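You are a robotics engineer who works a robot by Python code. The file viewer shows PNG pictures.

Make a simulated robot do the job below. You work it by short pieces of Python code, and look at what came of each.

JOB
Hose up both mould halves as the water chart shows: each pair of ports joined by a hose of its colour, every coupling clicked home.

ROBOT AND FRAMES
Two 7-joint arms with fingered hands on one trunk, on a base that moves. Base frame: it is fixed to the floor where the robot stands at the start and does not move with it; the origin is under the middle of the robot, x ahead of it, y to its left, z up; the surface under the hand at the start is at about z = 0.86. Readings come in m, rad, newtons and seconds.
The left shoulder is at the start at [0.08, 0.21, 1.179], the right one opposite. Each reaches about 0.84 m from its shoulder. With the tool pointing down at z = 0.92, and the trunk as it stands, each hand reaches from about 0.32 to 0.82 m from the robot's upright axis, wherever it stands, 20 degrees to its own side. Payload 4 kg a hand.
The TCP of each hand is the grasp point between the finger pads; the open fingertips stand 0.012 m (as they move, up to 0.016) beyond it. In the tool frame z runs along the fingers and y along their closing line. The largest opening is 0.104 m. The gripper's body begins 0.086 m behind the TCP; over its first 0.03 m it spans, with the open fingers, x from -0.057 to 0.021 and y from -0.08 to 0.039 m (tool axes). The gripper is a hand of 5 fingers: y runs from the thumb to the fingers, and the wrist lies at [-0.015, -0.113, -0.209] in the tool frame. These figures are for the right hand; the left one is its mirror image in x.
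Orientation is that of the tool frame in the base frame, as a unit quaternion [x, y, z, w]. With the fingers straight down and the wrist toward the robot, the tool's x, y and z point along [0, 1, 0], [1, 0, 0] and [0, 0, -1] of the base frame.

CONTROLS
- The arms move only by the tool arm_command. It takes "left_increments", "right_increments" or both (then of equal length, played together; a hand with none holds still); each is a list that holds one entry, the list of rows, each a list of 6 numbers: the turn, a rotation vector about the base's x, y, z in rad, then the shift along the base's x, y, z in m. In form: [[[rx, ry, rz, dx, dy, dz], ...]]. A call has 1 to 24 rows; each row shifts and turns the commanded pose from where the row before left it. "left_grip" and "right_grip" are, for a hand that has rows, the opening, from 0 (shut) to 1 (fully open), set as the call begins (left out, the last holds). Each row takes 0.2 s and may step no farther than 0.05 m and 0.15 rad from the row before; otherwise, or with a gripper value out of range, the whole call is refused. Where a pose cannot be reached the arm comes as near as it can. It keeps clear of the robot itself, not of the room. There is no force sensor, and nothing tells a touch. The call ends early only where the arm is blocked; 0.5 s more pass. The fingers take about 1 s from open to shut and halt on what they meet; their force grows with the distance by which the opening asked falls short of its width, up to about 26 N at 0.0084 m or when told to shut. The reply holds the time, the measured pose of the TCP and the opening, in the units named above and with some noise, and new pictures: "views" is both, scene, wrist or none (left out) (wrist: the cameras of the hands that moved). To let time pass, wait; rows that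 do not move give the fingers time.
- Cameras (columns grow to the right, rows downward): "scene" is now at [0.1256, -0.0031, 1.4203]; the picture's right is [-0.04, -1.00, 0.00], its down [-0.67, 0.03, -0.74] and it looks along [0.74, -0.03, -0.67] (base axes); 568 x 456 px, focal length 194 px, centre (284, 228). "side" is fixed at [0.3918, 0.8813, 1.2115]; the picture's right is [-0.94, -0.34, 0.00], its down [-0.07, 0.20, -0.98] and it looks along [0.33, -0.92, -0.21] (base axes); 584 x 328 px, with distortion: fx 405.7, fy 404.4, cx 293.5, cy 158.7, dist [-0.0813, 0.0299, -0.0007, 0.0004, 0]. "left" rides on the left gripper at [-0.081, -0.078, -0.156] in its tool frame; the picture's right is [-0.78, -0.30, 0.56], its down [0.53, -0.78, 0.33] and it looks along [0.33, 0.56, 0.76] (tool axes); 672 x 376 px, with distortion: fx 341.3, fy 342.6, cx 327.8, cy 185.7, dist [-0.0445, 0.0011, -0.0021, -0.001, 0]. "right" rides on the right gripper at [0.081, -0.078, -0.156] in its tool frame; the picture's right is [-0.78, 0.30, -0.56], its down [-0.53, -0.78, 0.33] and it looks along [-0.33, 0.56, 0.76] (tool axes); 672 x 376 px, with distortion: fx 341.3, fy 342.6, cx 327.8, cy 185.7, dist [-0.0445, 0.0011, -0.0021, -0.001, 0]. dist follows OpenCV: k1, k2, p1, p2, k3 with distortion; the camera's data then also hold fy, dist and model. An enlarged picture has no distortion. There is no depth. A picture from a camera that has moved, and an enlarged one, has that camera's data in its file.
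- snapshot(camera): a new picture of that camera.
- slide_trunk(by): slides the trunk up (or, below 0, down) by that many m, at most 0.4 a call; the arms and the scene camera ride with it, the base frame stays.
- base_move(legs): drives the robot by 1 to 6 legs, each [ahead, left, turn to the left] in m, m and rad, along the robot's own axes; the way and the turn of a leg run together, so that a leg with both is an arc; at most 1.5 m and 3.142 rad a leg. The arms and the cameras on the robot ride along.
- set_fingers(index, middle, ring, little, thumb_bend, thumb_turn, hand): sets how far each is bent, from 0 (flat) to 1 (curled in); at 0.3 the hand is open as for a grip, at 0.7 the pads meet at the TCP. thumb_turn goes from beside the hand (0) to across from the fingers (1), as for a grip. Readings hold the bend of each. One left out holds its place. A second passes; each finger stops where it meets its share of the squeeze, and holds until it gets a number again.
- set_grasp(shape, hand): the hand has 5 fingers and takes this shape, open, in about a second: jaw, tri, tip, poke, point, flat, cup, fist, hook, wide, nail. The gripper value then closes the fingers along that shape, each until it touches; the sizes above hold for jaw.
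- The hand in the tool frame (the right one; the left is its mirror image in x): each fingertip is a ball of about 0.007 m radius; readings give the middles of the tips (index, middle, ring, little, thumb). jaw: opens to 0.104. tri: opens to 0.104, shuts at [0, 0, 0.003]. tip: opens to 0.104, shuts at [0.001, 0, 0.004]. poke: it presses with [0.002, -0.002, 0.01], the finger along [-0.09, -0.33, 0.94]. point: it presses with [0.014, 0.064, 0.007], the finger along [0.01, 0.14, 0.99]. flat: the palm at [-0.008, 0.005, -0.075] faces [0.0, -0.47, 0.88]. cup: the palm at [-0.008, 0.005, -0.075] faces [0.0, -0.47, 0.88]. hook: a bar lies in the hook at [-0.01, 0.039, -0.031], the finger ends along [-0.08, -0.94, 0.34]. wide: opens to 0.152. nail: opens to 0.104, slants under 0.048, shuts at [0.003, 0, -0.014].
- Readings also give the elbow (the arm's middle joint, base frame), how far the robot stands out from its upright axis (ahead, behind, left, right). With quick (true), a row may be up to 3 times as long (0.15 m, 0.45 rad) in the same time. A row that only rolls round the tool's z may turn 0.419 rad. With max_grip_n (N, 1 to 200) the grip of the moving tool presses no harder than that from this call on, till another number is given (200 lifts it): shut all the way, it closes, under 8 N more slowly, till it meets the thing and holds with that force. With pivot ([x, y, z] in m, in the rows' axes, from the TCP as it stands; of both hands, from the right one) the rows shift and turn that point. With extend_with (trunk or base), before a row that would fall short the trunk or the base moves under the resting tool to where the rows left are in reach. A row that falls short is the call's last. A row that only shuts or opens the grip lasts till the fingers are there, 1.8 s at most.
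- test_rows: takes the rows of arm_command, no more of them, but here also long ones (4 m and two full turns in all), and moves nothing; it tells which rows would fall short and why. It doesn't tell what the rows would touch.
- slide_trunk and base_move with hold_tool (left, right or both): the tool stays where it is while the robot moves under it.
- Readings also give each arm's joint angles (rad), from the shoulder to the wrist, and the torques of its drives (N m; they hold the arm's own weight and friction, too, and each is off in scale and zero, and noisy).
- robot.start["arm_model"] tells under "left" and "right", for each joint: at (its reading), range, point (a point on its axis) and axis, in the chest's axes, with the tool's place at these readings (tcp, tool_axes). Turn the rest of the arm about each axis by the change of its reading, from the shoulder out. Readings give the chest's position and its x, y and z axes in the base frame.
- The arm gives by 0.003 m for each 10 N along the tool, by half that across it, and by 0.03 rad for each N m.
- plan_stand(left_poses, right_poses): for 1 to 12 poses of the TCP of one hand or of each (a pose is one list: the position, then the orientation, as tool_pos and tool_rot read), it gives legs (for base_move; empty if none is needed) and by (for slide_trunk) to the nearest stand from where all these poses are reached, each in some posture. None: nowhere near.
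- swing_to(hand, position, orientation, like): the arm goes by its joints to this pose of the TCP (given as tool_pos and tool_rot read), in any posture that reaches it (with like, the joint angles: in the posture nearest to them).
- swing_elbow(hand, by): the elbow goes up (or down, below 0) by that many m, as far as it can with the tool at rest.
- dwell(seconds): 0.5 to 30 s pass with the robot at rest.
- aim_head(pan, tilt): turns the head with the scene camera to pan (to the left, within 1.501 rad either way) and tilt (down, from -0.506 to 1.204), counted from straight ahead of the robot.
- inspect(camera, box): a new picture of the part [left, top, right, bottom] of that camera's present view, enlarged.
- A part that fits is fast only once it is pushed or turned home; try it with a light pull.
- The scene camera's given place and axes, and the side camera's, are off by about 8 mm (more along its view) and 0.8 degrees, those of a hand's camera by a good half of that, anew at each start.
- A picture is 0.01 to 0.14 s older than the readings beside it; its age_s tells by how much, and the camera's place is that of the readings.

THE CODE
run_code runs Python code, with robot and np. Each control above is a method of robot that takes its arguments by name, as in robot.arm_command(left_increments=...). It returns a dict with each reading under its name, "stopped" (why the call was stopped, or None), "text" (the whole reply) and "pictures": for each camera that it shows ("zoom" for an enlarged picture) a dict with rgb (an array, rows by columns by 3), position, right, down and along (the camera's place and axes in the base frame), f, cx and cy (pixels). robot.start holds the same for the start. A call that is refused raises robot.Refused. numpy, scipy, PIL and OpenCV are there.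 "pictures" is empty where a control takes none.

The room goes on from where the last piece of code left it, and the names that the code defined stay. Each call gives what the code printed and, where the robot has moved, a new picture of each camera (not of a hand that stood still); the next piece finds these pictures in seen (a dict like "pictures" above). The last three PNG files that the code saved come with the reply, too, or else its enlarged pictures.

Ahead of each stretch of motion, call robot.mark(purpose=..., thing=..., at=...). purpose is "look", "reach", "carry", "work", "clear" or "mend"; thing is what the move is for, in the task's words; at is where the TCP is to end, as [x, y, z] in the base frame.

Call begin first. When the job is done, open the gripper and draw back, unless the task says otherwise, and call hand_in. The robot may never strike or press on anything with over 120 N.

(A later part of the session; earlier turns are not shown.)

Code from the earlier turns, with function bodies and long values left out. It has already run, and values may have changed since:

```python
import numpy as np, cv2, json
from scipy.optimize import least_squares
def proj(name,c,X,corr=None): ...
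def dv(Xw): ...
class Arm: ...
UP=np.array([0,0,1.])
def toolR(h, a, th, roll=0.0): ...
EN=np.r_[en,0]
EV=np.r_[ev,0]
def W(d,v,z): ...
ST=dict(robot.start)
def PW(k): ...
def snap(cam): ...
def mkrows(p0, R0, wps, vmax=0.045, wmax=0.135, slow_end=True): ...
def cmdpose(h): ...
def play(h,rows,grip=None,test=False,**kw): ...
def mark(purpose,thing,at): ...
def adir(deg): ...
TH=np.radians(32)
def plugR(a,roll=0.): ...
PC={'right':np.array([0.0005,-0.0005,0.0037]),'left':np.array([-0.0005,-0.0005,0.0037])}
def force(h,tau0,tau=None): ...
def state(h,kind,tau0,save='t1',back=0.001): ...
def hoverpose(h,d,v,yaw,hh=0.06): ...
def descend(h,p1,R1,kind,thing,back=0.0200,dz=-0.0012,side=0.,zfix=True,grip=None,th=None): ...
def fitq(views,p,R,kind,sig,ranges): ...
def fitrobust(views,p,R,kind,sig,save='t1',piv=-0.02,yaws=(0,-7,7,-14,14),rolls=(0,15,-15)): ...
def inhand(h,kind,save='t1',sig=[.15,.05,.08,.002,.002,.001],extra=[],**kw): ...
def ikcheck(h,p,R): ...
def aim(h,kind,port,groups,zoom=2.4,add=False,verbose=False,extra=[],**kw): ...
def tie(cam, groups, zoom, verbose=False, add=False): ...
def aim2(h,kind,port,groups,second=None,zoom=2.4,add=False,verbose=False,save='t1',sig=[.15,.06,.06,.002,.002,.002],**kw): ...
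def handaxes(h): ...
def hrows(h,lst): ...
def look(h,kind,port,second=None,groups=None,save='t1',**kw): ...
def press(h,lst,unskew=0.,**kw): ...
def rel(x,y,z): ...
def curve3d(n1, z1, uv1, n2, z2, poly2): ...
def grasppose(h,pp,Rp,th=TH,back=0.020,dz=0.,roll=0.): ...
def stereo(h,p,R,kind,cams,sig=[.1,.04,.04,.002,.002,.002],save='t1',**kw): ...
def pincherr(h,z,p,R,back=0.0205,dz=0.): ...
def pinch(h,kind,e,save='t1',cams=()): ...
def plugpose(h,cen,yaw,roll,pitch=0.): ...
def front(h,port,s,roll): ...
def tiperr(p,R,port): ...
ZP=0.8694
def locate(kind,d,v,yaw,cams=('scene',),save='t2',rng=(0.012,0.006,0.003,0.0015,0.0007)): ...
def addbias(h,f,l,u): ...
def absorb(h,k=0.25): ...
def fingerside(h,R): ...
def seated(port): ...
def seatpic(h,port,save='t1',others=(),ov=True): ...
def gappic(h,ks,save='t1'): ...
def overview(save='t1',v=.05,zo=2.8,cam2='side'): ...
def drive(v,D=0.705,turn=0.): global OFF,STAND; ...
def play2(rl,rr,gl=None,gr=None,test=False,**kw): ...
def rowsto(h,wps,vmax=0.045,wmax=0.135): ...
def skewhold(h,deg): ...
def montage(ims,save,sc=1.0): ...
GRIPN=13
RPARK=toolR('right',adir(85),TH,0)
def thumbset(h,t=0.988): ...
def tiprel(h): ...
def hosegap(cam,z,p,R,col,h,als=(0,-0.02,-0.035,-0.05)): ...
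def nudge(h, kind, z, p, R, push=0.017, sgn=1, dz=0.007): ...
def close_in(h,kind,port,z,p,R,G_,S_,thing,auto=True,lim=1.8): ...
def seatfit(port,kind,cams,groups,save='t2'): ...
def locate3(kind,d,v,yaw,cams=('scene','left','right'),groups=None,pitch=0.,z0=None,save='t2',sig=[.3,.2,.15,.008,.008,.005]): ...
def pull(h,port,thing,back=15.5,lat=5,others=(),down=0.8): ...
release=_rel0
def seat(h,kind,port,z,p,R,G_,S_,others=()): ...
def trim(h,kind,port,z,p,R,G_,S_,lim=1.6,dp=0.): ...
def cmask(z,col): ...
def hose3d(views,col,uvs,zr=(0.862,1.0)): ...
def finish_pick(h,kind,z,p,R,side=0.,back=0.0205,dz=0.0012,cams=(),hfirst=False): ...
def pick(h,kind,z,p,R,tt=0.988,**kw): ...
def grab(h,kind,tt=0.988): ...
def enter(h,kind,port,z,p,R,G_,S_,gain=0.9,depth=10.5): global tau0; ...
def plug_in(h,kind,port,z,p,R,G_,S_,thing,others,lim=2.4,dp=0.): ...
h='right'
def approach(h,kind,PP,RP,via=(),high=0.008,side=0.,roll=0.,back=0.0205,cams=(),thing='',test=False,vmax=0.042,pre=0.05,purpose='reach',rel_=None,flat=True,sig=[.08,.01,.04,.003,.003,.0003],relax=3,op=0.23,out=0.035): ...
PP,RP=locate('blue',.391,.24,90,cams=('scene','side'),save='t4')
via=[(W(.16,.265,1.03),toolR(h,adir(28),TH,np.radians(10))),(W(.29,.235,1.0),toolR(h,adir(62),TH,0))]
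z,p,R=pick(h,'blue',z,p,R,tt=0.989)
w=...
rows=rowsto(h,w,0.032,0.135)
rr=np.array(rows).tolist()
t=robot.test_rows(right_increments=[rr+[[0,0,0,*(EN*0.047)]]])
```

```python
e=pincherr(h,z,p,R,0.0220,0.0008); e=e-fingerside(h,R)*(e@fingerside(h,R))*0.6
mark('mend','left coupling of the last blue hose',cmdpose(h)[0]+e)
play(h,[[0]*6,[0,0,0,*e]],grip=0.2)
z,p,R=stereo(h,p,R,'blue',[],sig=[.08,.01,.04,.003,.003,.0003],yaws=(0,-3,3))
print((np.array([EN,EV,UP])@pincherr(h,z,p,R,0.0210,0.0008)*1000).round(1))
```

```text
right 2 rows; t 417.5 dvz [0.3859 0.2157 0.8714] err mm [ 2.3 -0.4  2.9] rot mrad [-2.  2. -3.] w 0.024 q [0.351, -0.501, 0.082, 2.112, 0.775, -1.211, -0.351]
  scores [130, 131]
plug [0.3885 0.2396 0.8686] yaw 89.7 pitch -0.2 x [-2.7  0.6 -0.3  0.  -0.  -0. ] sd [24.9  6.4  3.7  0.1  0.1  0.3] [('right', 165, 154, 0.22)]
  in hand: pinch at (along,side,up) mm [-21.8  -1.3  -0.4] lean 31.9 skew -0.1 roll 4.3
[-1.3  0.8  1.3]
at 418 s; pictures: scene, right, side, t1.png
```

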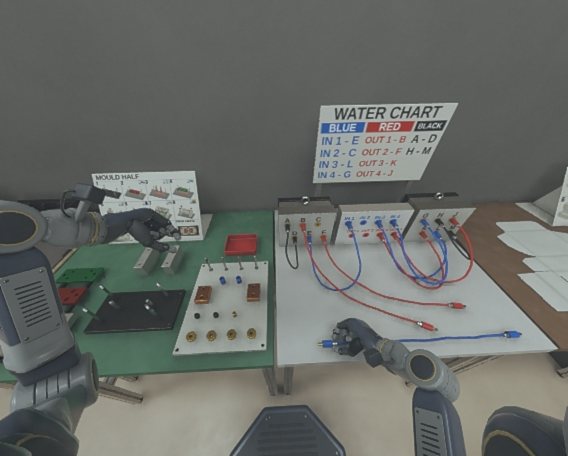

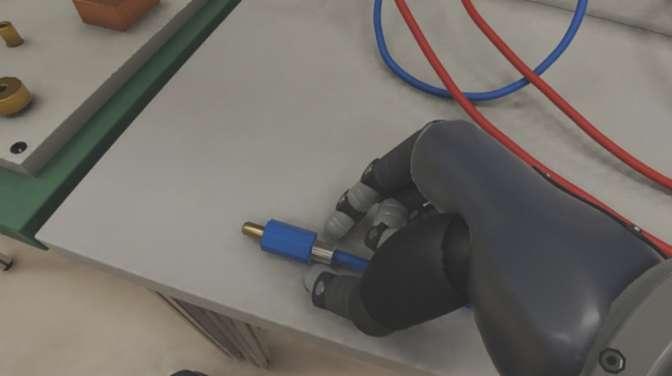

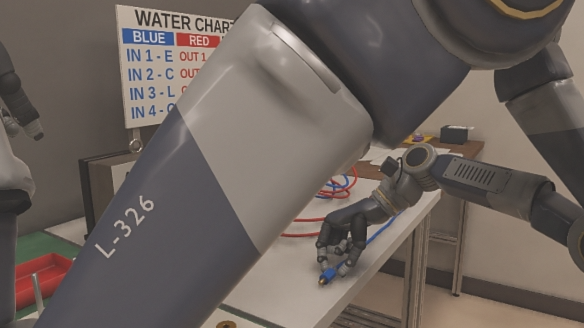

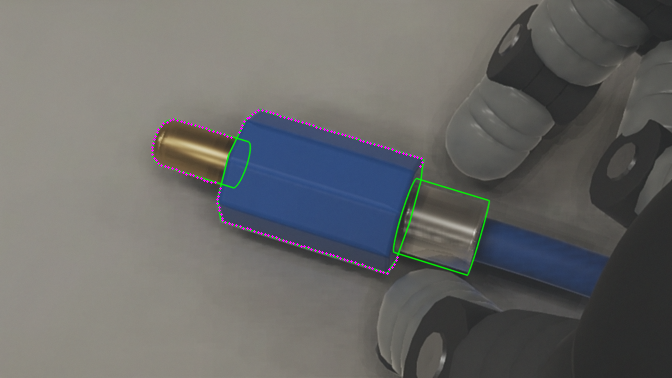

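```python
play(h,[[0]*6],grip=0.0,max_grip_n=GRIPN)
print(ST[h+'_fingertips'][0],ST[h+'_fingertips'][4])
t=np.array(ST[h+'_fingertips'])[[0,4]]; gap=np.linalg.norm(t[0]-t[1]); print(gap)
z,p,R=inhand(h,'blue',save='t1',yaws=(0,-7,7,-14,14,-21)); tiprel(h)
if 0.0175<gap<0.024:
    thumbset(h,0.989); z,p,R=inhand(h,'blue',save='t2',yaws=(0,-7,7,-14,14,-21,21)); tiprel(h)
```

```text
right 1 rows; t 418.2 dvz [0.3863 0.2145 0.8724] err mm [ 1.8 -1.6  3.9] rot mrad [-2.  2. -3.] w 0.0155 q [0.351, -0.503, 0.084, 2.11, 0.777, -1.211, -0.353]
[0.0024, 0.0123, 0.0023] [0.0014, -0.0085, 0.0015]
0.020839385787493832
  scores [142, 143, 142, 140]
plug [0.3851 0.2399 0.8684] yaw 89.8 pitch 2.4 x [-4.2  0.  -0.2 -0.   0.   0. ] sd [54.6  8.5  4.   0.1  0.2  0.4] [('right', 170, 160, 0.13)]
  in hand: pinch at (along,side,up) mm [-22.9   2.4   0.3] lean 29.3 skew -0.4 roll -0.5
  index, thumb centre in coupling axes (along, finger side, up): [[-22.0, 10.5, 2.5], [-23.1, -10.4, 2.7]]
  thumb set: tips [0.0018, 0.0119, 0.0026] [0.003, -0.0083, 0.0022] w 0.0053
  scores [144, 144, 144, 142]
plug [0.3837 0.2418 0.8704] yaw 86.8 pitch 2.8 x [ 5.7  0.4 -0.  -0.   0.   0.1] sd [35.4  8.4  4.3  0.1  0.2  0.4] [('right', 166, 161, 0.13)]
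  in hand: pinch at (along,side,up) mm [-23.9   2.   -0.3] lean 28.9 skew 2.7 roll 2.2
  index, thumb centre in coupling axes (along, finger side, up): [[-22.7, 10.3, 1.3], [-22.8, -9.9, 2.3]]
at 419 s; pictures: scene, right, side, t1.png, t2.png
```

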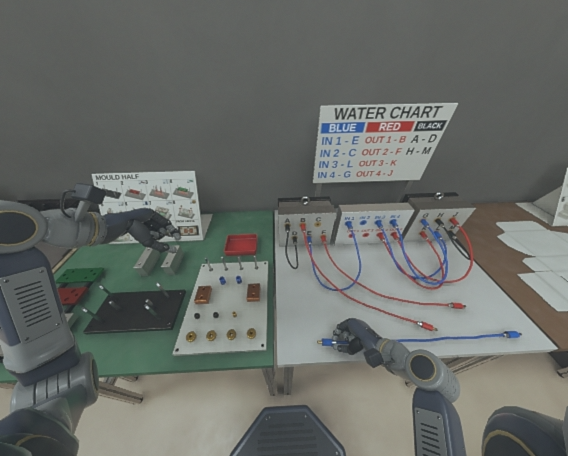

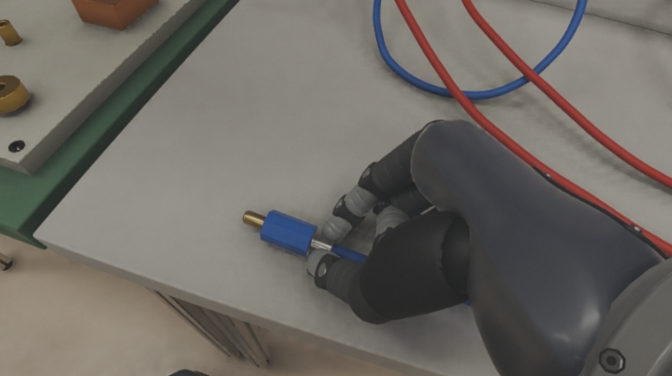

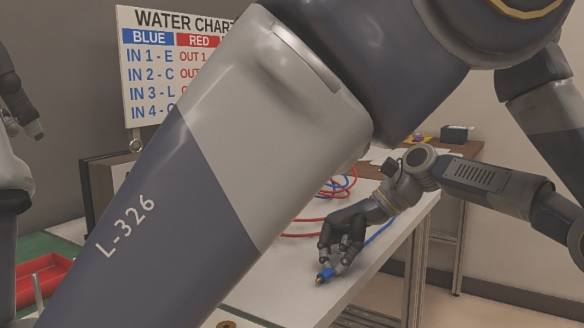

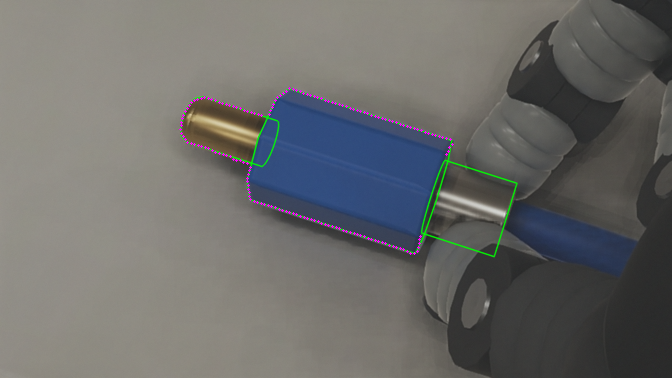

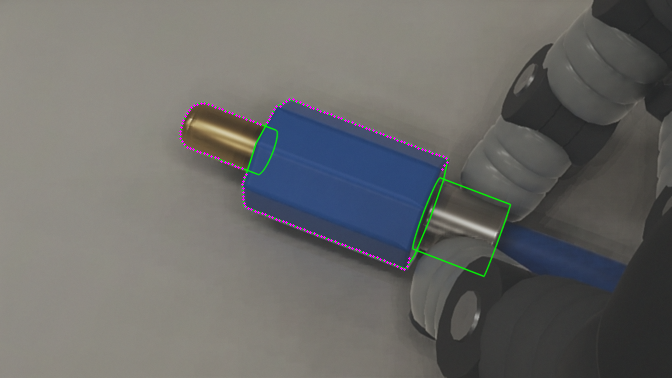

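```python
w=[plugpose(h,W(.378,.255,.912),86,0,2),
   plugpose(h,W(.34,.285,.965),70,2),
   plugpose(h,W(.26,.285,1.0),44,6),
   plugpose(h,W(.165,.248,1.005),19,11),
   plugpose(h,W(.092,.218,.991),4,15),
   front(h,'C',0.021,16)]
rows=rowsto(h,w,0.032,0.135); print(len(rows))
rr=np.array(rows).tolist()
t=robot.test_rows(right_increments=[rr+[[0,0,0,*(EN*0.047)]]]); print(t['text'][:100])
ms=[ikcheck(h,*x) for x in w]
for m in ms: print(m)
if 'every row' in t['text'] and min(m[2] for m in ms)>0.1:
    mark('carry','blue hose coupling to port C',w[-1][0])
    play(h,rows); absorb(h)
    G_=[['C']]; S_=[('left',[['C']],3.5)]
    z,p,R=aim2(h,'blue','C',G_,S_,yaws=(0,-6,6,-12,12),sig=[.15,.12,.08,.002,.002,.002]); tiprel(h)
    overview('ov')
```

```text
16
every row is in reach
right fingertips at the last pose, as now bent (base frame): [[0.896, 0.164, 0
(array([ 0.3 , -0.46,  0.03,  2.25,  0.66, -1.27, -0.15]), np.float64(0.0), np.float64(0.32))
(array([ 0.35, -0.34, -0.44,  2.39,  0.05, -1.34,  0.5 ]), np.float64(0.0), np.float64(0.17))
(array([ 0.36,  0.2 , -0.85,  2.22, -0.25, -1.76,  1.35]), np.float64(0.0), np.float64(0.25))
(array([ 0.14,  0.53, -0.62,  1.86, -0.23, -1.9 ,  1.77]), np.float64(0.0), np.float64(0.1))
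(array([ 0.05,  0.68, -0.48,  1.53, -0.22, -1.83,  1.97]), np.float64(0.0), np.float64(0.18))
(array([-0.01,  0.79, -0.41,  1.31, -0.22, -1.75,  2.03]), np.float64(0.0), np.float64(0.26))
at 419 s; pictures: scene, side
```

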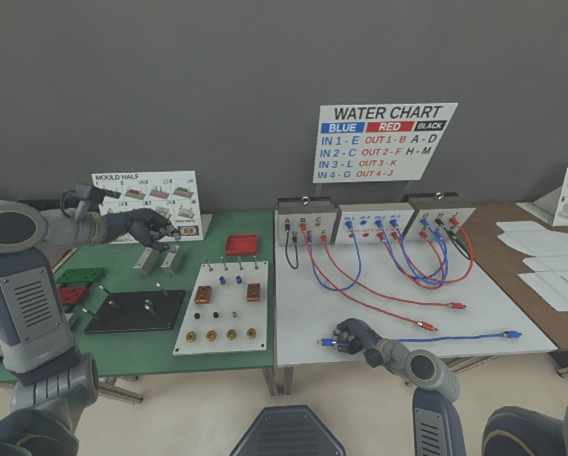

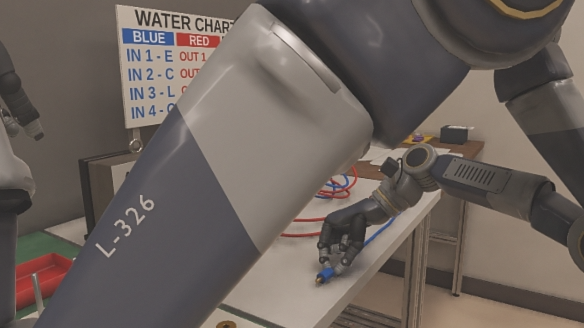

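```python
w[2]=plugpose(h,W(.26,.285,1.0),44,6,4); w[3]=plugpose(h,W(.165,.248,1.005),19,11,6); w[4]=plugpose(h,W(.092,.218,.991),4,15,2)
rows=rowsto(h,w,0.032,0.135); print(len(rows))
rr=np.array(rows).tolist()
t=robot.test_rows(right_increments=[rr+[[0,0,0,*(EN*0.047)]]]); print(t['text'][:100])
ms=[ikcheck(h,*x) for x in w]
print([m[2] for m in ms])
if 'every row' in t['text'] and min(m[2] for m in ms)>0.1:
    mark('carry','blue hose coupling to port C',w[-1][0])
    play(h,rows); absorb(h)
    G_=[['C']]; S_=[('left',[['C']],3.5)]
    z,p,R=aim2(h,'blue','C',G_,S_,yaws=(0,-6,6,-12,12),sig=[.15,.12,.08,.002,.002,.002]); tiprel(h)
    overview('ov')
```

```text
16
every row is in reach
right fingertips at the last pose, as now bent (base frame): [[0.896, 0.164, 0
[np.float64(0.32), np.float64(0.17), np.float64(0.32), np.float64(0.22), np.float64(0.21), np.float64(0.26)]
right 16 rows; t 422.9 dvz [0.0752 0.2112 0.9909] err mm [-0.6 -1.5  2.6] rot mrad [-3.  0.  4.] w 0.005 q [0.002, 0.78, -0.417, 1.337, -0.223, -1.763, 2.019]
  tie right ['C'] shift [-0.7 -0.7 -0.1] rot [0. 0. 0.] res 0.0
  tie left ['C'] shift [-0.5 -0.7  0.4] rot [0. 0. 0.] res 0.1
  scores [123, 123, 121, 125]
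plug [0.0471 0.211  0.9897] yaw -0.8 pitch 2.9 x [10.8  0.3 -0.1  0.  -0.   0. ] sd [28.4  3.6  2.7  0.   0.   0.1] [('right', 170, 159, 0.27), ('left', 143, 129, 0.24)]
  in hand: pinch at (along,side,up) mm [-24.2   1.7  -0.3] lean 25.8 skew 3.1 roll 1.4
  TIP - PORT (fwd,left,up) mm [-19.64  -1.49   5.81]
  index, thumb centre in coupling axes (along, finger side, up): [[-22.8, 10.7, 1.3], [-23.0, -9.6, 2.2]]
at 423 s; pictures: scene, right, side, t1.png, ov.png
```

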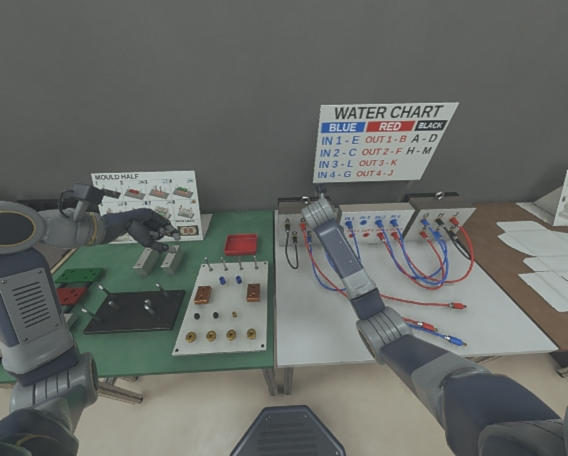

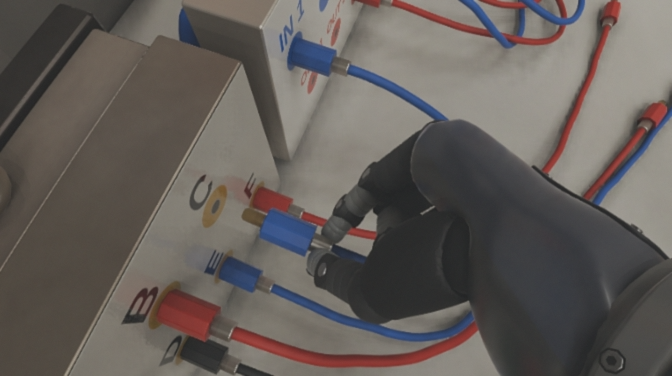

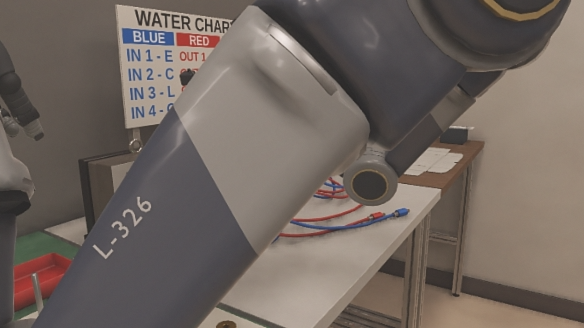

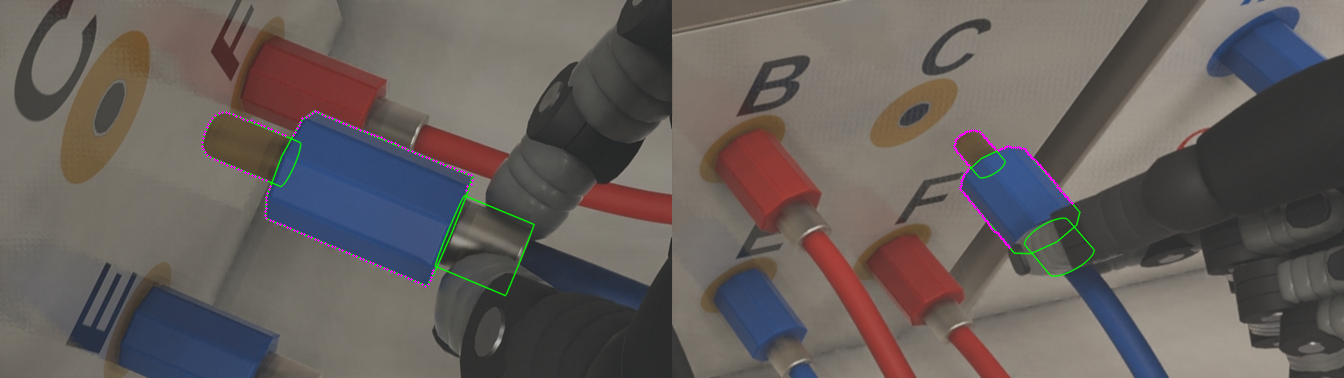

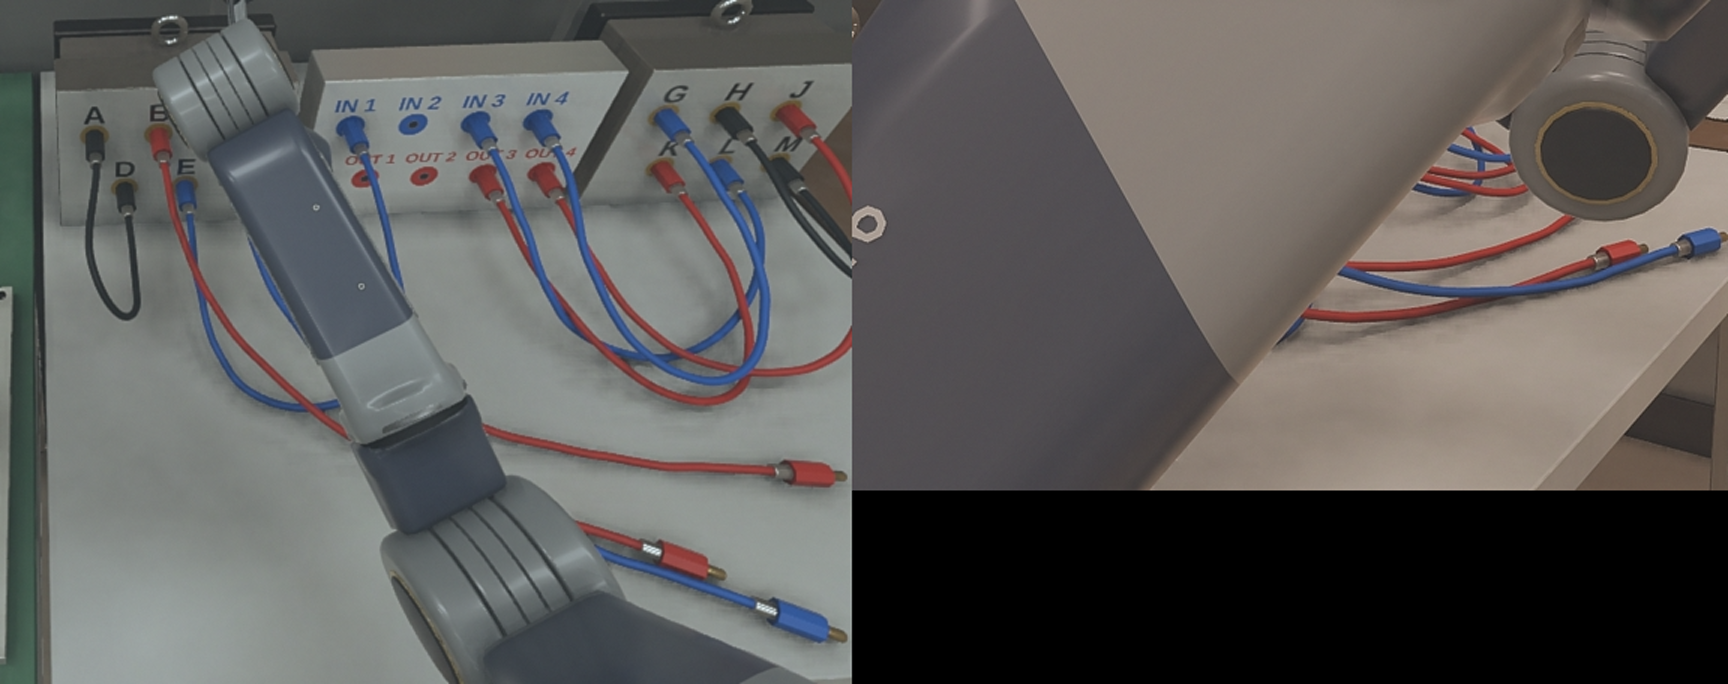

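```python
z,p,R=plug_in(h,'blue','C',z,p,R,G_,S_,'blue hose coupling',('left',),dp=-1.5)
```

```text
right 3 rows; t 424.0 dvz [0.0593 0.2113 0.9853] err mm [-0.6 -1.8 -0.8] rot mrad [ 4.  1. -2.] w 0.005 q [-0.017, 0.867, -0.389, 1.185, -0.176, -1.759, 1.988]
  tie right ['C'] shift [-0.3 -1.   0. ] rot [0. 0. 0.] res 0.0
  tie left ['C'] shift [-0.5 -0.7  0.3] rot [0. 0. 0.] res 0.0
  scores [125, 125, 124, 126]
plug [0.0306 0.2111 0.9824] yaw -0.6 pitch -0.6 x [15.   0.5 -0.3 -0.  -0.   0. ] sd [26.5  4.2  3.   0.   0.   0.1] [('right', 172, 156, 0.23), ('left', 123, 119, 0.2)]
  in hand: pinch at (along,side,up) mm [-24.2   1.7  -0.3] lean 24.8 skew 3.0 roll 1.7
  TIP - PORT (fwd,left,up) mm [-3.07 -1.3  -3.24]
  index, thumb centre in coupling axes (along, finger side, up): [[-22.8, 10.7, 1.3], [-23.0, -9.5, 2.2]]
  NOT ENTERED [-3.1 -1.3 -3.2] 0.9
at 424 s; pictures: scene, right, side, t1.png
```

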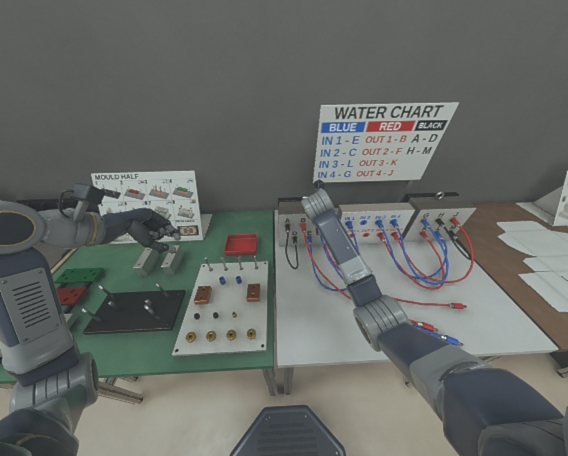

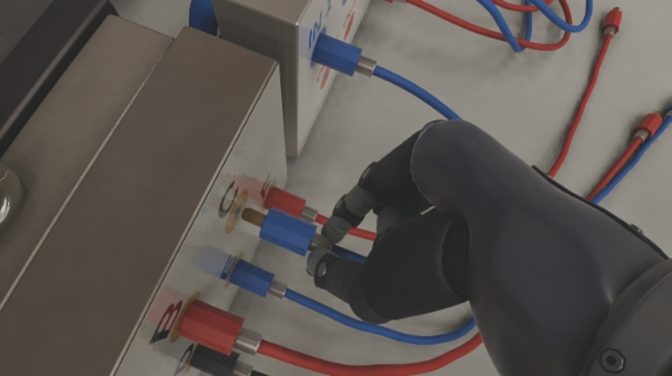

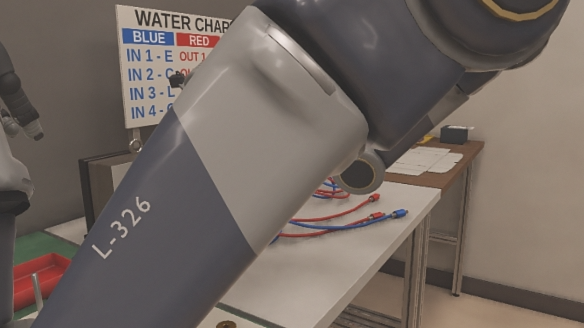

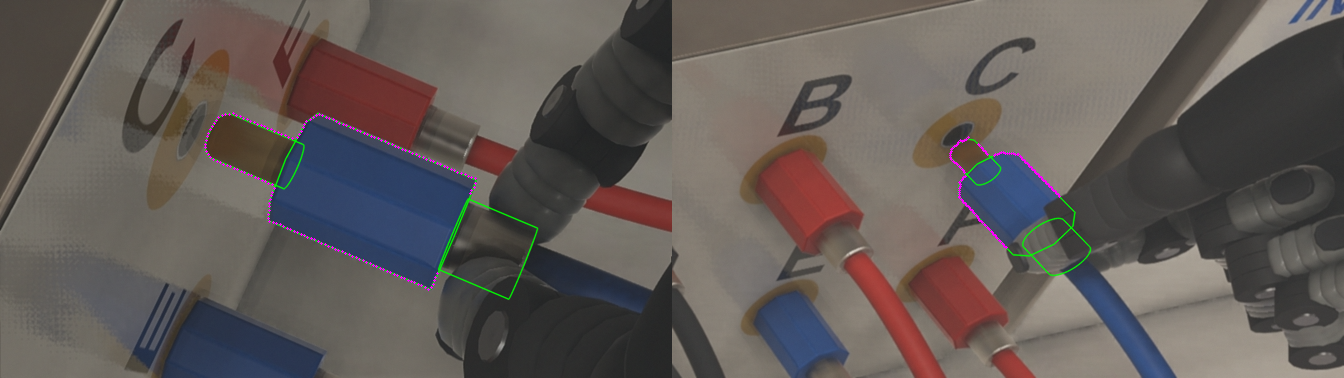

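```python
z,p,R=trim(h,'blue','C',z,p,R,G_,S_,lim=2.2,dp=-1.0)
e=tiperr(p,R,'C'); print(e)
if e[0]>3.5 and np.hypot(*e[1:])<2.5: z,p,R=seat(h,'blue','C',z,p,R,G_,S_,others=('left',))
```

```text
right 1 rows; t 424.5 dvz [0.0565 0.2117 0.988 ] err mm [ 1.2 -2.  -1.3] rot mrad [ 3.  1. -6.] w 0.005 q [-0.021, 0.885, -0.386, 1.171, -0.169, -1.765, 1.972]
  no ports seen by right
  tie left ['C'] shift [-0.4 -0.6  0.3] rot [0. 0. 0.] res 0.0
  scores [124, 124, 124, 124]
plug [0.0295 0.2113 0.9849] yaw 0.2 pitch -0.8 x [-0. -0.  0. -0.  0.  0.] sd [32.4  4.8  3.2  0.   0.   0.1] [('right', 170, 146, 0.24), ('left', 116, 77, 0.31)]
  in hand: pinch at (along,side,up) mm [-24.2   1.7  -0.3] lean 24.6 skew 2.7 roll 1.4
  TIP - PORT (fwd,left,up) mm [-1.99 -0.6  -0.78]
right 4 rows; t 425.8 dvz [0.0466 0.214  0.9876] err mm [-1.4 -1.1 -2.1] rot mrad [ 1.  3. -2.] w 0.005 q [-0.031, 0.904, -0.382, 1.124, -0.171, -1.728, 1.984]
  F fwd,thumbward,handward 6.5 0.7 0.3 idx [0.0018, 0.0119, 0.0026] thumb [0.003, -0.0083, 0.0022]
  no ports seen by right
  no ports seen by left
  scores [115, 114, 94, 109]
plug [0.0204 0.2128 0.9858] yaw -1.4 pitch 0.9 x [ 7.9 -1.6  1.  -0.   0.1  0.1] sd [30.8 11.9  7.   0.1  0.3  0.6] [('right', 149, 137, 0.19)]
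  in hand: pinch at (along,side,up) mm [-23.3   1.3  -1.1] lean 23.3 skew 4.0 roll 4.7
  TIP - PORT (fwd,left,up) mm [7.1  0.08 0.94]
  rear is off (thumbward,handward) deg 1.1 -1.3
  index, thumb centre in coupling axes (along, finger side, up): [[-21.6, 11.0, 0.6], [-22.1, -9.3, 1.4]]
  index, thumb centre in coupling axes (along, finger side, up): [[-21.6, 11.0, 0.6], [-22.1, -9.3, 1.4]]
[7.0986 0.0832 0.936 ]
  press [14.7  4.5  0.6]
right 5 rows; t 427.3 dvz [0.0361 0.2152 0.9895] err mm [-5.6 -4.  -2.1] rot mrad [ 1. 13. -5.] w 0.005 q [-0.033, 0.958, -0.405, 1.033, -0.141, -1.705, 2.002]
  F fwd,thumbward,handward 19.5 4.1 -0.3 idx [0.0012, 0.0117, 0.0031] thumb [0.0021, -0.0077, 0.0004]
at 427 s; pictures: scene, right, side, t1.png, t2.png
```

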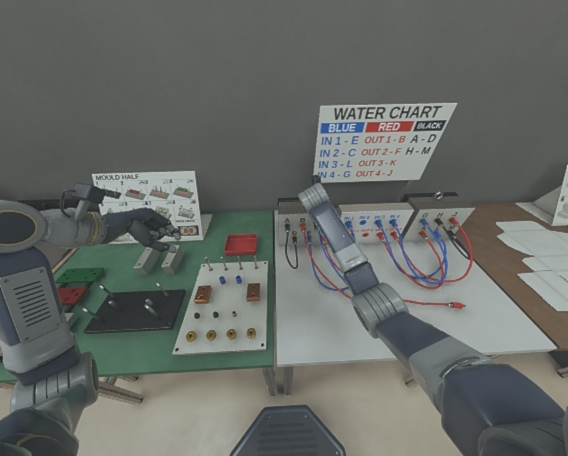

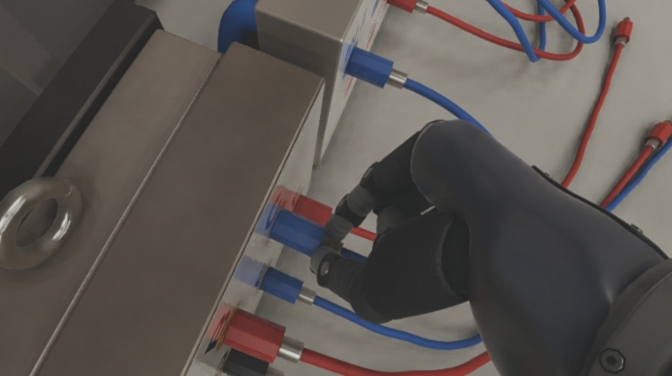

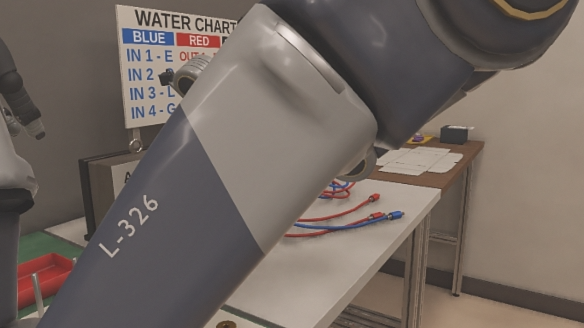

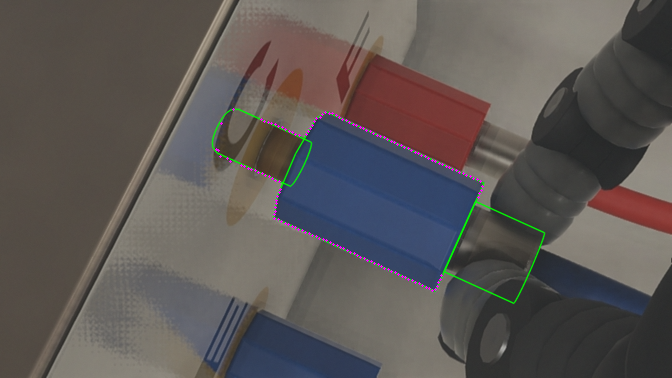

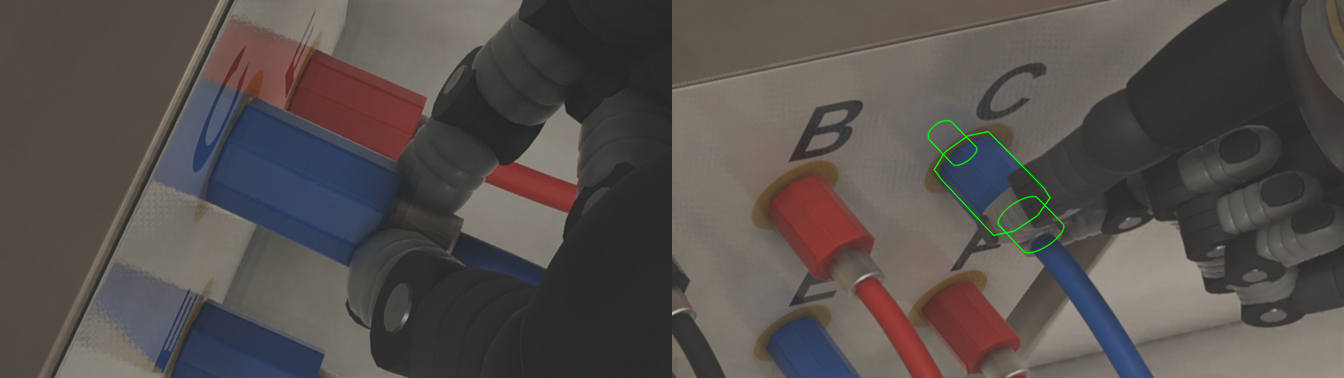

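```python
pull(h,'C','blue hose coupling in port C',back=13.5,lat=4.8,others=('left',),down=0.6)
overview('ov')
```

```text
right 3 rows; t 428.5 dvz [0.0391 0.2144 0.991 ] err mm [ 4.9 -0.3  1.3] rot mrad [-0. -4.  1.] w 0.0045 q [-0.019, 0.918, -0.407, 1.112, -0.152, -1.717, 1.995]
  F fwd,thumbward,handward -7.0 0.3 0.5 idx [0.0018, 0.0118, 0.0032] thumb [0.0044, -0.0077, 0.0016]
at 428 s; pictures: scene, right, side, t1.png, ov.png
```

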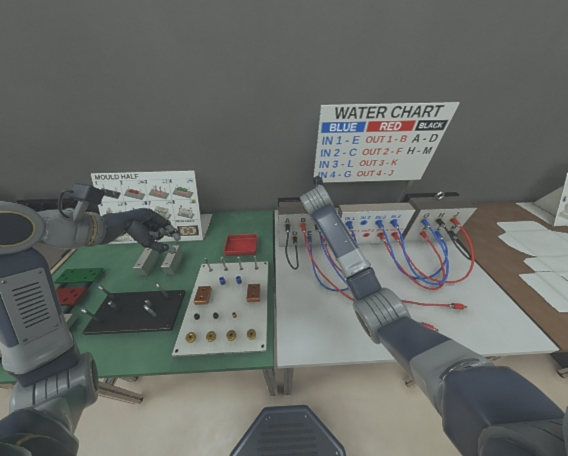

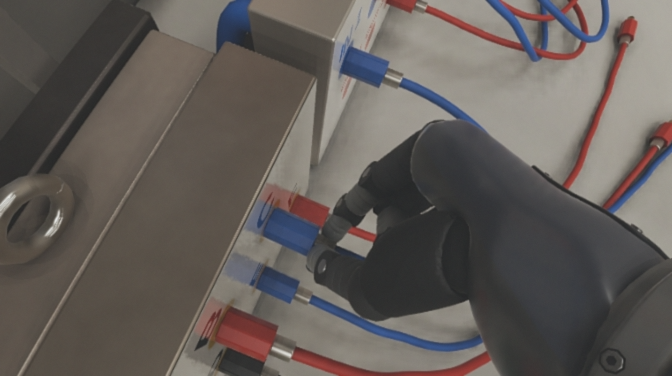

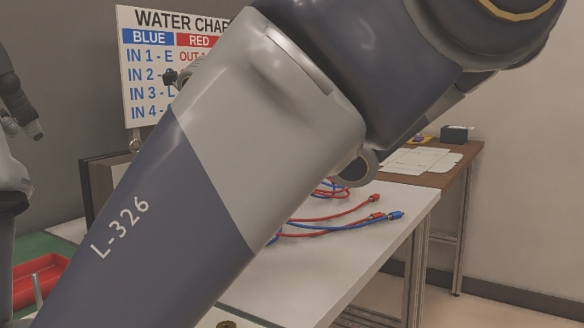

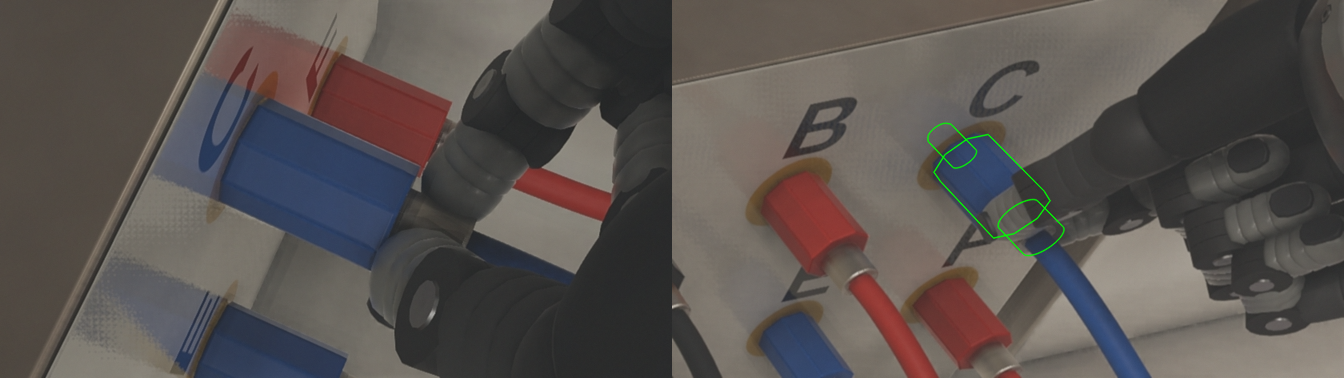

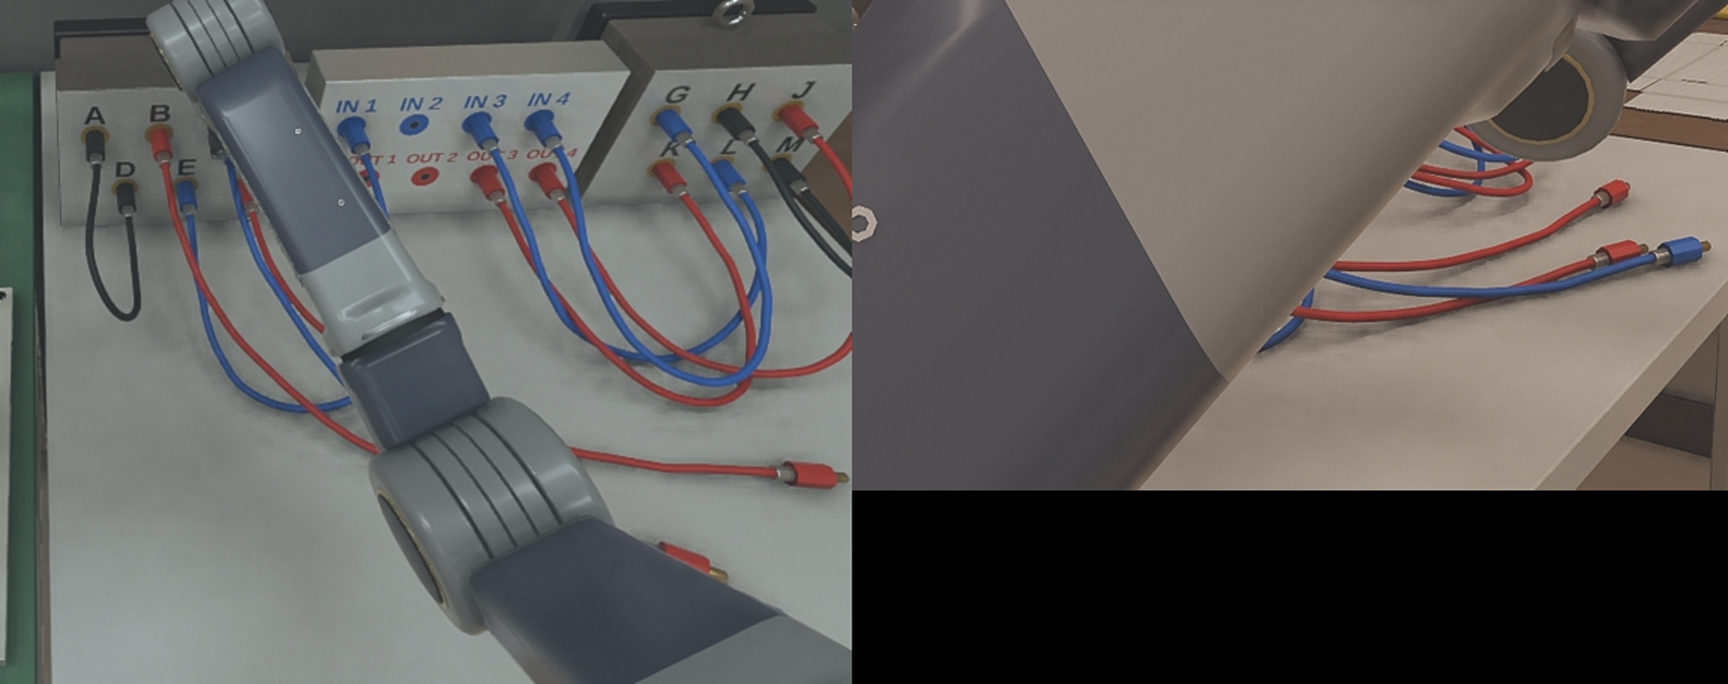

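```python
bx,by,hd=ST['robot x, y, heading']; b0=dv(np.array([bx,by,0.])); print(b0)
def shifted(pose_,vb,D=0.705):
    return pose_[0]+W(b0[0],b0[1],0)-W(D,vb,0),pose_[1]
hl='left'
for vb in (-0.05,-0.10,-0.15,-0.20):
    print('base v',vb)
    for nm,(d_,v_,y_) in dict(h6=(.285,-.2,-92),h8=(.338,-.075,-107),h9=(.372,-.11,-112)).items():
        q,e,m=ikcheck(hl,*shifted(grasppose(hl,W(d_,v_,ZP),plugR(adir(y_))),vb)); print('  ',nm,q,e,m)
    for port,roll,lean in (('O2',40,28),('O2',40,15),('O1',-20,28),('O1',-20,15),('I2',0,28),('I2',0,13),('I2',15,13)):
        Rg=toolR(hl,EN,np.radians(lean),np.radians(roll))
        o=[]
        for s in (0.075,0.0355-0.012):
            pg=PW(port)-EN*s-Rg@PC[hl]; q,e,m=ikcheck(hl,*shifted((pg,Rg),vb)); o.append((q,float(e),float(m)))
        print('  ',port,roll,lean,o[0][1:],o[1])
```

```text
[0.7024 0.3668 0.    ]
base v -0.05
   h6 [ 0.26  0.31 -1.23  1.63 -0.03 -0.96  1.24] 0.0 0.93
   h8 [ 0.84 -0.27 -0.92  1.9   0.43 -1.2  -0.15] 0.0 0.67
   h9 [ 0.77 -0.35 -0.94  1.92  0.38 -1.19 -0.18] 0.0 0.65
   O2 40 28 (0.0, 0.5) (array([-0.05,  0.89, -0.48,  0.91,  0.2 , -1.39,  2.31]), 0.0, 0.62)
   O2 40 15 (0.0, 0.42) (array([-0.05,  1.06, -0.53,  0.66,  0.41, -1.44,  2.1 ]), 0.0, 0.57)
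   O1 -20 28 (0.0, 0.24) (array([-0.45,  1.14, -0.66,  0.15, -0.46, -1.53,  2.42]), 0.0, 0.11)
   O1 -20 15 (0.0, 0.23) (array([-0.58,  1.36, -0.7 ,  0.03, -0.26, -1.51,  2.27]), 0.199, 0.0)
   I2 0 28 (0.0, 0.13) (array([-0.27,  1.11, -0.59,  0.68, -0.27, -1.71,  2.27]), 0.0, 0.29)
   I2 0 13 (0.0, 0.07) (array([-0.36,  1.37, -0.68,  0.19, -0.  , -1.66,  2.12]), 0.0, 0.16)
   I2 15 13 (0.0, 0.1) (array([-0.18,  1.27, -0.62,  0.51,  0.16, -1.7 ,  2.1 ]), 0.0, 0.31)
base v -0.1
   h6 [ 0.59  0.11 -1.28  1.74  0.04 -0.94  0.89] 0.0 0.83
   h8 [ 0.91 -0.28 -0.79  1.92  0.53 -1.32 -0.31] 0.0 0.64
   h9 [ 0.84 -0.38 -0.79  1.96  0.48 -1.32 -0.36] 0.0 0.6
   O2 40 28 (0.0, 0.49) (array([ 0.07,  0.86, -0.49,  0.98,  0.23, -1.4 ,  2.22]), 0.0, 0.61)
   O2 40 15 (0.0, 0.4) (array([ 0.06,  1.03, -0.53,  0.73,  0.43, -1.47,  2.02]), 0.0, 0.54)
   O1 -20 28 (0.0, 0.25) (array([-0.27,  1.  , -0.66,  0.47, -0.54, -1.59,  2.31]), 0.0, 0.42)
   O1 -20 15 (0.0, 0.19) (array([-0.45,  1.3 , -0.7 ,  0.03, -0.29, -1.47,  2.24]), 0.1217, 0.0)
   I2 0 28 (0.0, 0.14) (array([-0.14,  1.03, -0.6 ,  0.84, -0.29, -1.72,  2.18]), 0.0, 0.29)
   I2 0 13 (0.0, 0.05) (array([-0.2 ,  1.26, -0.67,  0.46, -0.04, -1.74,  2.05]), 0.0, 0.27)
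   I2 15 13 (0.0, 0.1) (array([-0.06,  1.21, -0.63,  0.65,  0.16, -1.73,  2.03]), 0.0, 0.28)
base v -0.15
   h6 [ 0.78 -0.13 -1.13  1.82  0.16 -0.98  0.42] 0.0 0.75
   h8 [ 0.98 -0.23 -0.68  1.92  0.63 -1.45 -0.42] 0.0 0.56
   h9 [ 0.92 -0.34 -0.67  1.97  0.58 -1.46 -0.49] 0.0 0.55
   O2 40 28 (0.0, 0.5) (array([ 0.18,  0.84, -0.49,  1.02,  0.27, -1.4 ,  2.12]), 0.0, 0.6)
   O2 40 15 (0.0, 0.4) (array([ 0.17,  1.02, -0.54,  0.76,  0.45, -1.48,  1.94]), 0.0, 0.53)
   O1 -20 28 (0.0, 0.3) (array([-0.12,  0.91, -0.66,  0.64, -0.59, -1.57,  2.23]), 0.0, 0.43)
   O1 -20 15 (0.0, 0.21) (array([-0.23,  1.14, -0.7 ,  0.24, -0.36, -1.57,  2.15]), 0.0, 0.21)
   I2 0 28 (0.0, 0.17) (array([-0.02,  0.98, -0.6 ,  0.95, -0.29, -1.7 ,  2.1 ]), 0.0, 0.3)
   I2 0 13 (0.0, 0.06) (array([-0.07,  1.2 , -0.68,  0.61, -0.06, -1.76,  1.98]), 0.0, 0.25)
   I2 15 13 (0.0, 0.11) (array([ 0.06,  1.18, -0.64,  0.74,  0.16, -1.73,  1.96]), 0.0, 0.27)
base v -0.2
   h6 [ 0.86 -0.22 -0.96  1.87  0.3  -1.06  0.13] 0.0 0.69
   h8 [ 1.05 -0.15 -0.6   1.88  0.72 -1.56 -0.5 ] 0.0 0.45
   h9 [ 0.99 -0.27 -0.58  1.95  0.67 -1.58 -0.58] 0.0 0.42
   O2 40 28 (0.0, 0.51) (array([ 0.28,  0.83, -0.49,  1.02,  0.3 , -1.4 ,  2.02]), 0.0, 0.61)
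   O2 40 15 (0.0, 0.4) (array([ 0.26,  1.02, -0.54,  0.75,  0.47, -1.48,  1.84]), 0.0, 0.53)
   O1 -20 28 (0.0, 0.37) (array([ 0.01,  0.85, -0.66,  0.75, -0.62, -1.53,  2.16]), 0.0, 0.48)
   O1 -20 15 (0.0, 0.25) (array([-0.08,  1.06, -0.7 ,  0.43, -0.41, -1.58,  2.07]), 0.0, 0.39)
   I2 0 28 (0.0, 0.22) (array([ 0.1 ,  0.94, -0.61,  1.02, -0.29, -1.67,  2.02]), 0.0, 0.34)
   I2 0 13 (0.0, 0.09) (array([ 0.05,  1.16, -0.68,  0.71, -0.07, -1.75,  1.91]), 0.0, 0.26)
   I2 15 13 (0.0, 0.13) (array([ 0.16,  1.16, -0.64,  0.78,  0.16, -1.72,  1.88]), 0.0, 0.29)
at 428 s; pictures: none, as the robot has not moved
```

```python
print('start',dv(np.zeros(3)))
print({k:v for k,v in ST.items() if 'stand' in k or 'out' in k})
print([k for k in ST])
zs=snap('side')
def ray(cam,z,u,v_,zz):
    f=lambda x: proj(cam,z,W(x[0],x[1],zz))[0]-np.array([u,v_])
    return least_squares(f,[.3,-.3]).x.round(3)
for uv in ((484,142),(446,181),(440,189),(400,165)): print(uv,ray('side',zs,*uv,0.86))
for uv in ((468,238),(452,296),(415,293)): print('floor',uv,ray('side',zs,*uv,0.0))
zc=snap('scene')
for uv in ((556,350),(567,333),(478,205)): print('scene',uv,ray('scene',zc,*uv,0.86))
r=robot.inspect(camera='side',box=[340,100,584,328])
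```

```text
start [ 0.8619 -0.1532  0.    ]
{'stands out': [0.679, 0.27, 0.461, 0.277], "right joints allow a turn about the tool's z of": [1.396, -4.363], "left joints allow a turn about the tool's z of": [2.618, -1.745]}
['stopped', 'text', 'time_s', 'left_tool_pos', 'left_tool_rot', 'left_grip_width', 'left_shape', 'left_bend', 'left_fingertips', 'left_joint angles', 'left_joint torques', 'left_elbow', 'right_tool_pos', 'right_tool_rot', 'right_grip_width', 'right_shape', 'right_bend', 'right_fingertips', 'right_joint angles', 'right_joint torques', 'right_elbow', 'trunk travel left (down, up)', 'robot x, y, heading', 'stands out', 'chest position', 'chest axes', 'head pan, tilt', 'pictures', 'arm_model', "right joints allow a turn about the tool's z of", "left joints allow a turn about the tool's z of"]
(484, 142) [ 0.432 -1.349]
(446, 181) [ 0.424 -0.514]
(440, 189) [ 0.427 -0.413]
(400, 165) [ 0.226 -0.657]
floor (468, 238) [ 0.293 -2.195]
floor (452, 296) [ 0.355 -1.321]
floor (415, 293) [ 0.17 -1.25]
scene (556, 350) [ 0.43  -0.404]
scene (567, 333) [ 0.389 -0.484]
scene (478, 205) [-0.252 -0.725]
at 428 s; pictures: 2098_zoom.png
```

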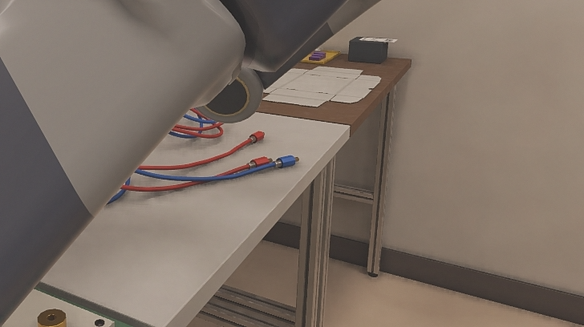

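```python
wps=[(rel(.57,-.19,1.12),toolR(h,adir(35),TH,0)),(rel(.46,-.25,1.16),RPARK)]
et,eu=handaxes(h); p0,R0=cmdpose(h)
t=robot.test_rows(right_increments=[np.array(mkrows(p0,R0,[(p0+eu*.035-EN*.012,R0)]+wps,0.042,0.145)).tolist()]); print(t['text'][:60])
if 'every row' in t['text']:
    release(h,'blue hose coupling in port C',wps,relax=3)
    mark('reach','loose ends of the red and blue hoses',W(.285,-.18,.9))
    drive(-0.19)
    print(dv(np.r_[ST['robot x, y, heading'][:2],0]))
    overview('ov',v=0.0) 
```

```text
every row is in reach
right fingertips at the last pose, as 
right 2 rows; t 429.4 dvz [0.0394 0.2148 0.991 ] err mm [1.7 0.  1.3] rot mrad [ 2. -0.  1.] w 0.0245 q [-0.023, 0.925, -0.405, 1.1, -0.15, -1.717, 1.995]
right 13 rows; t 433.1 dvz [0.2437 0.1156 1.1589] err mm [-0.6  0.1 -1.1] rot mrad [1. 2. 1.] w 0.0245 q [0.771, 0.843, -0.271, 1.944, 1.011, -1.955, 0.534]
base at [ 0.7078 -0.1864] turn 0.0041
left cmd-meas [-2.6 -0.   1.3]
right cmd-meas [-4.4  0.7  0.4]
[ 0.7078 -0.1864  0.    ]
at 437 s; pictures: scene, right, left, side, ov.png
```

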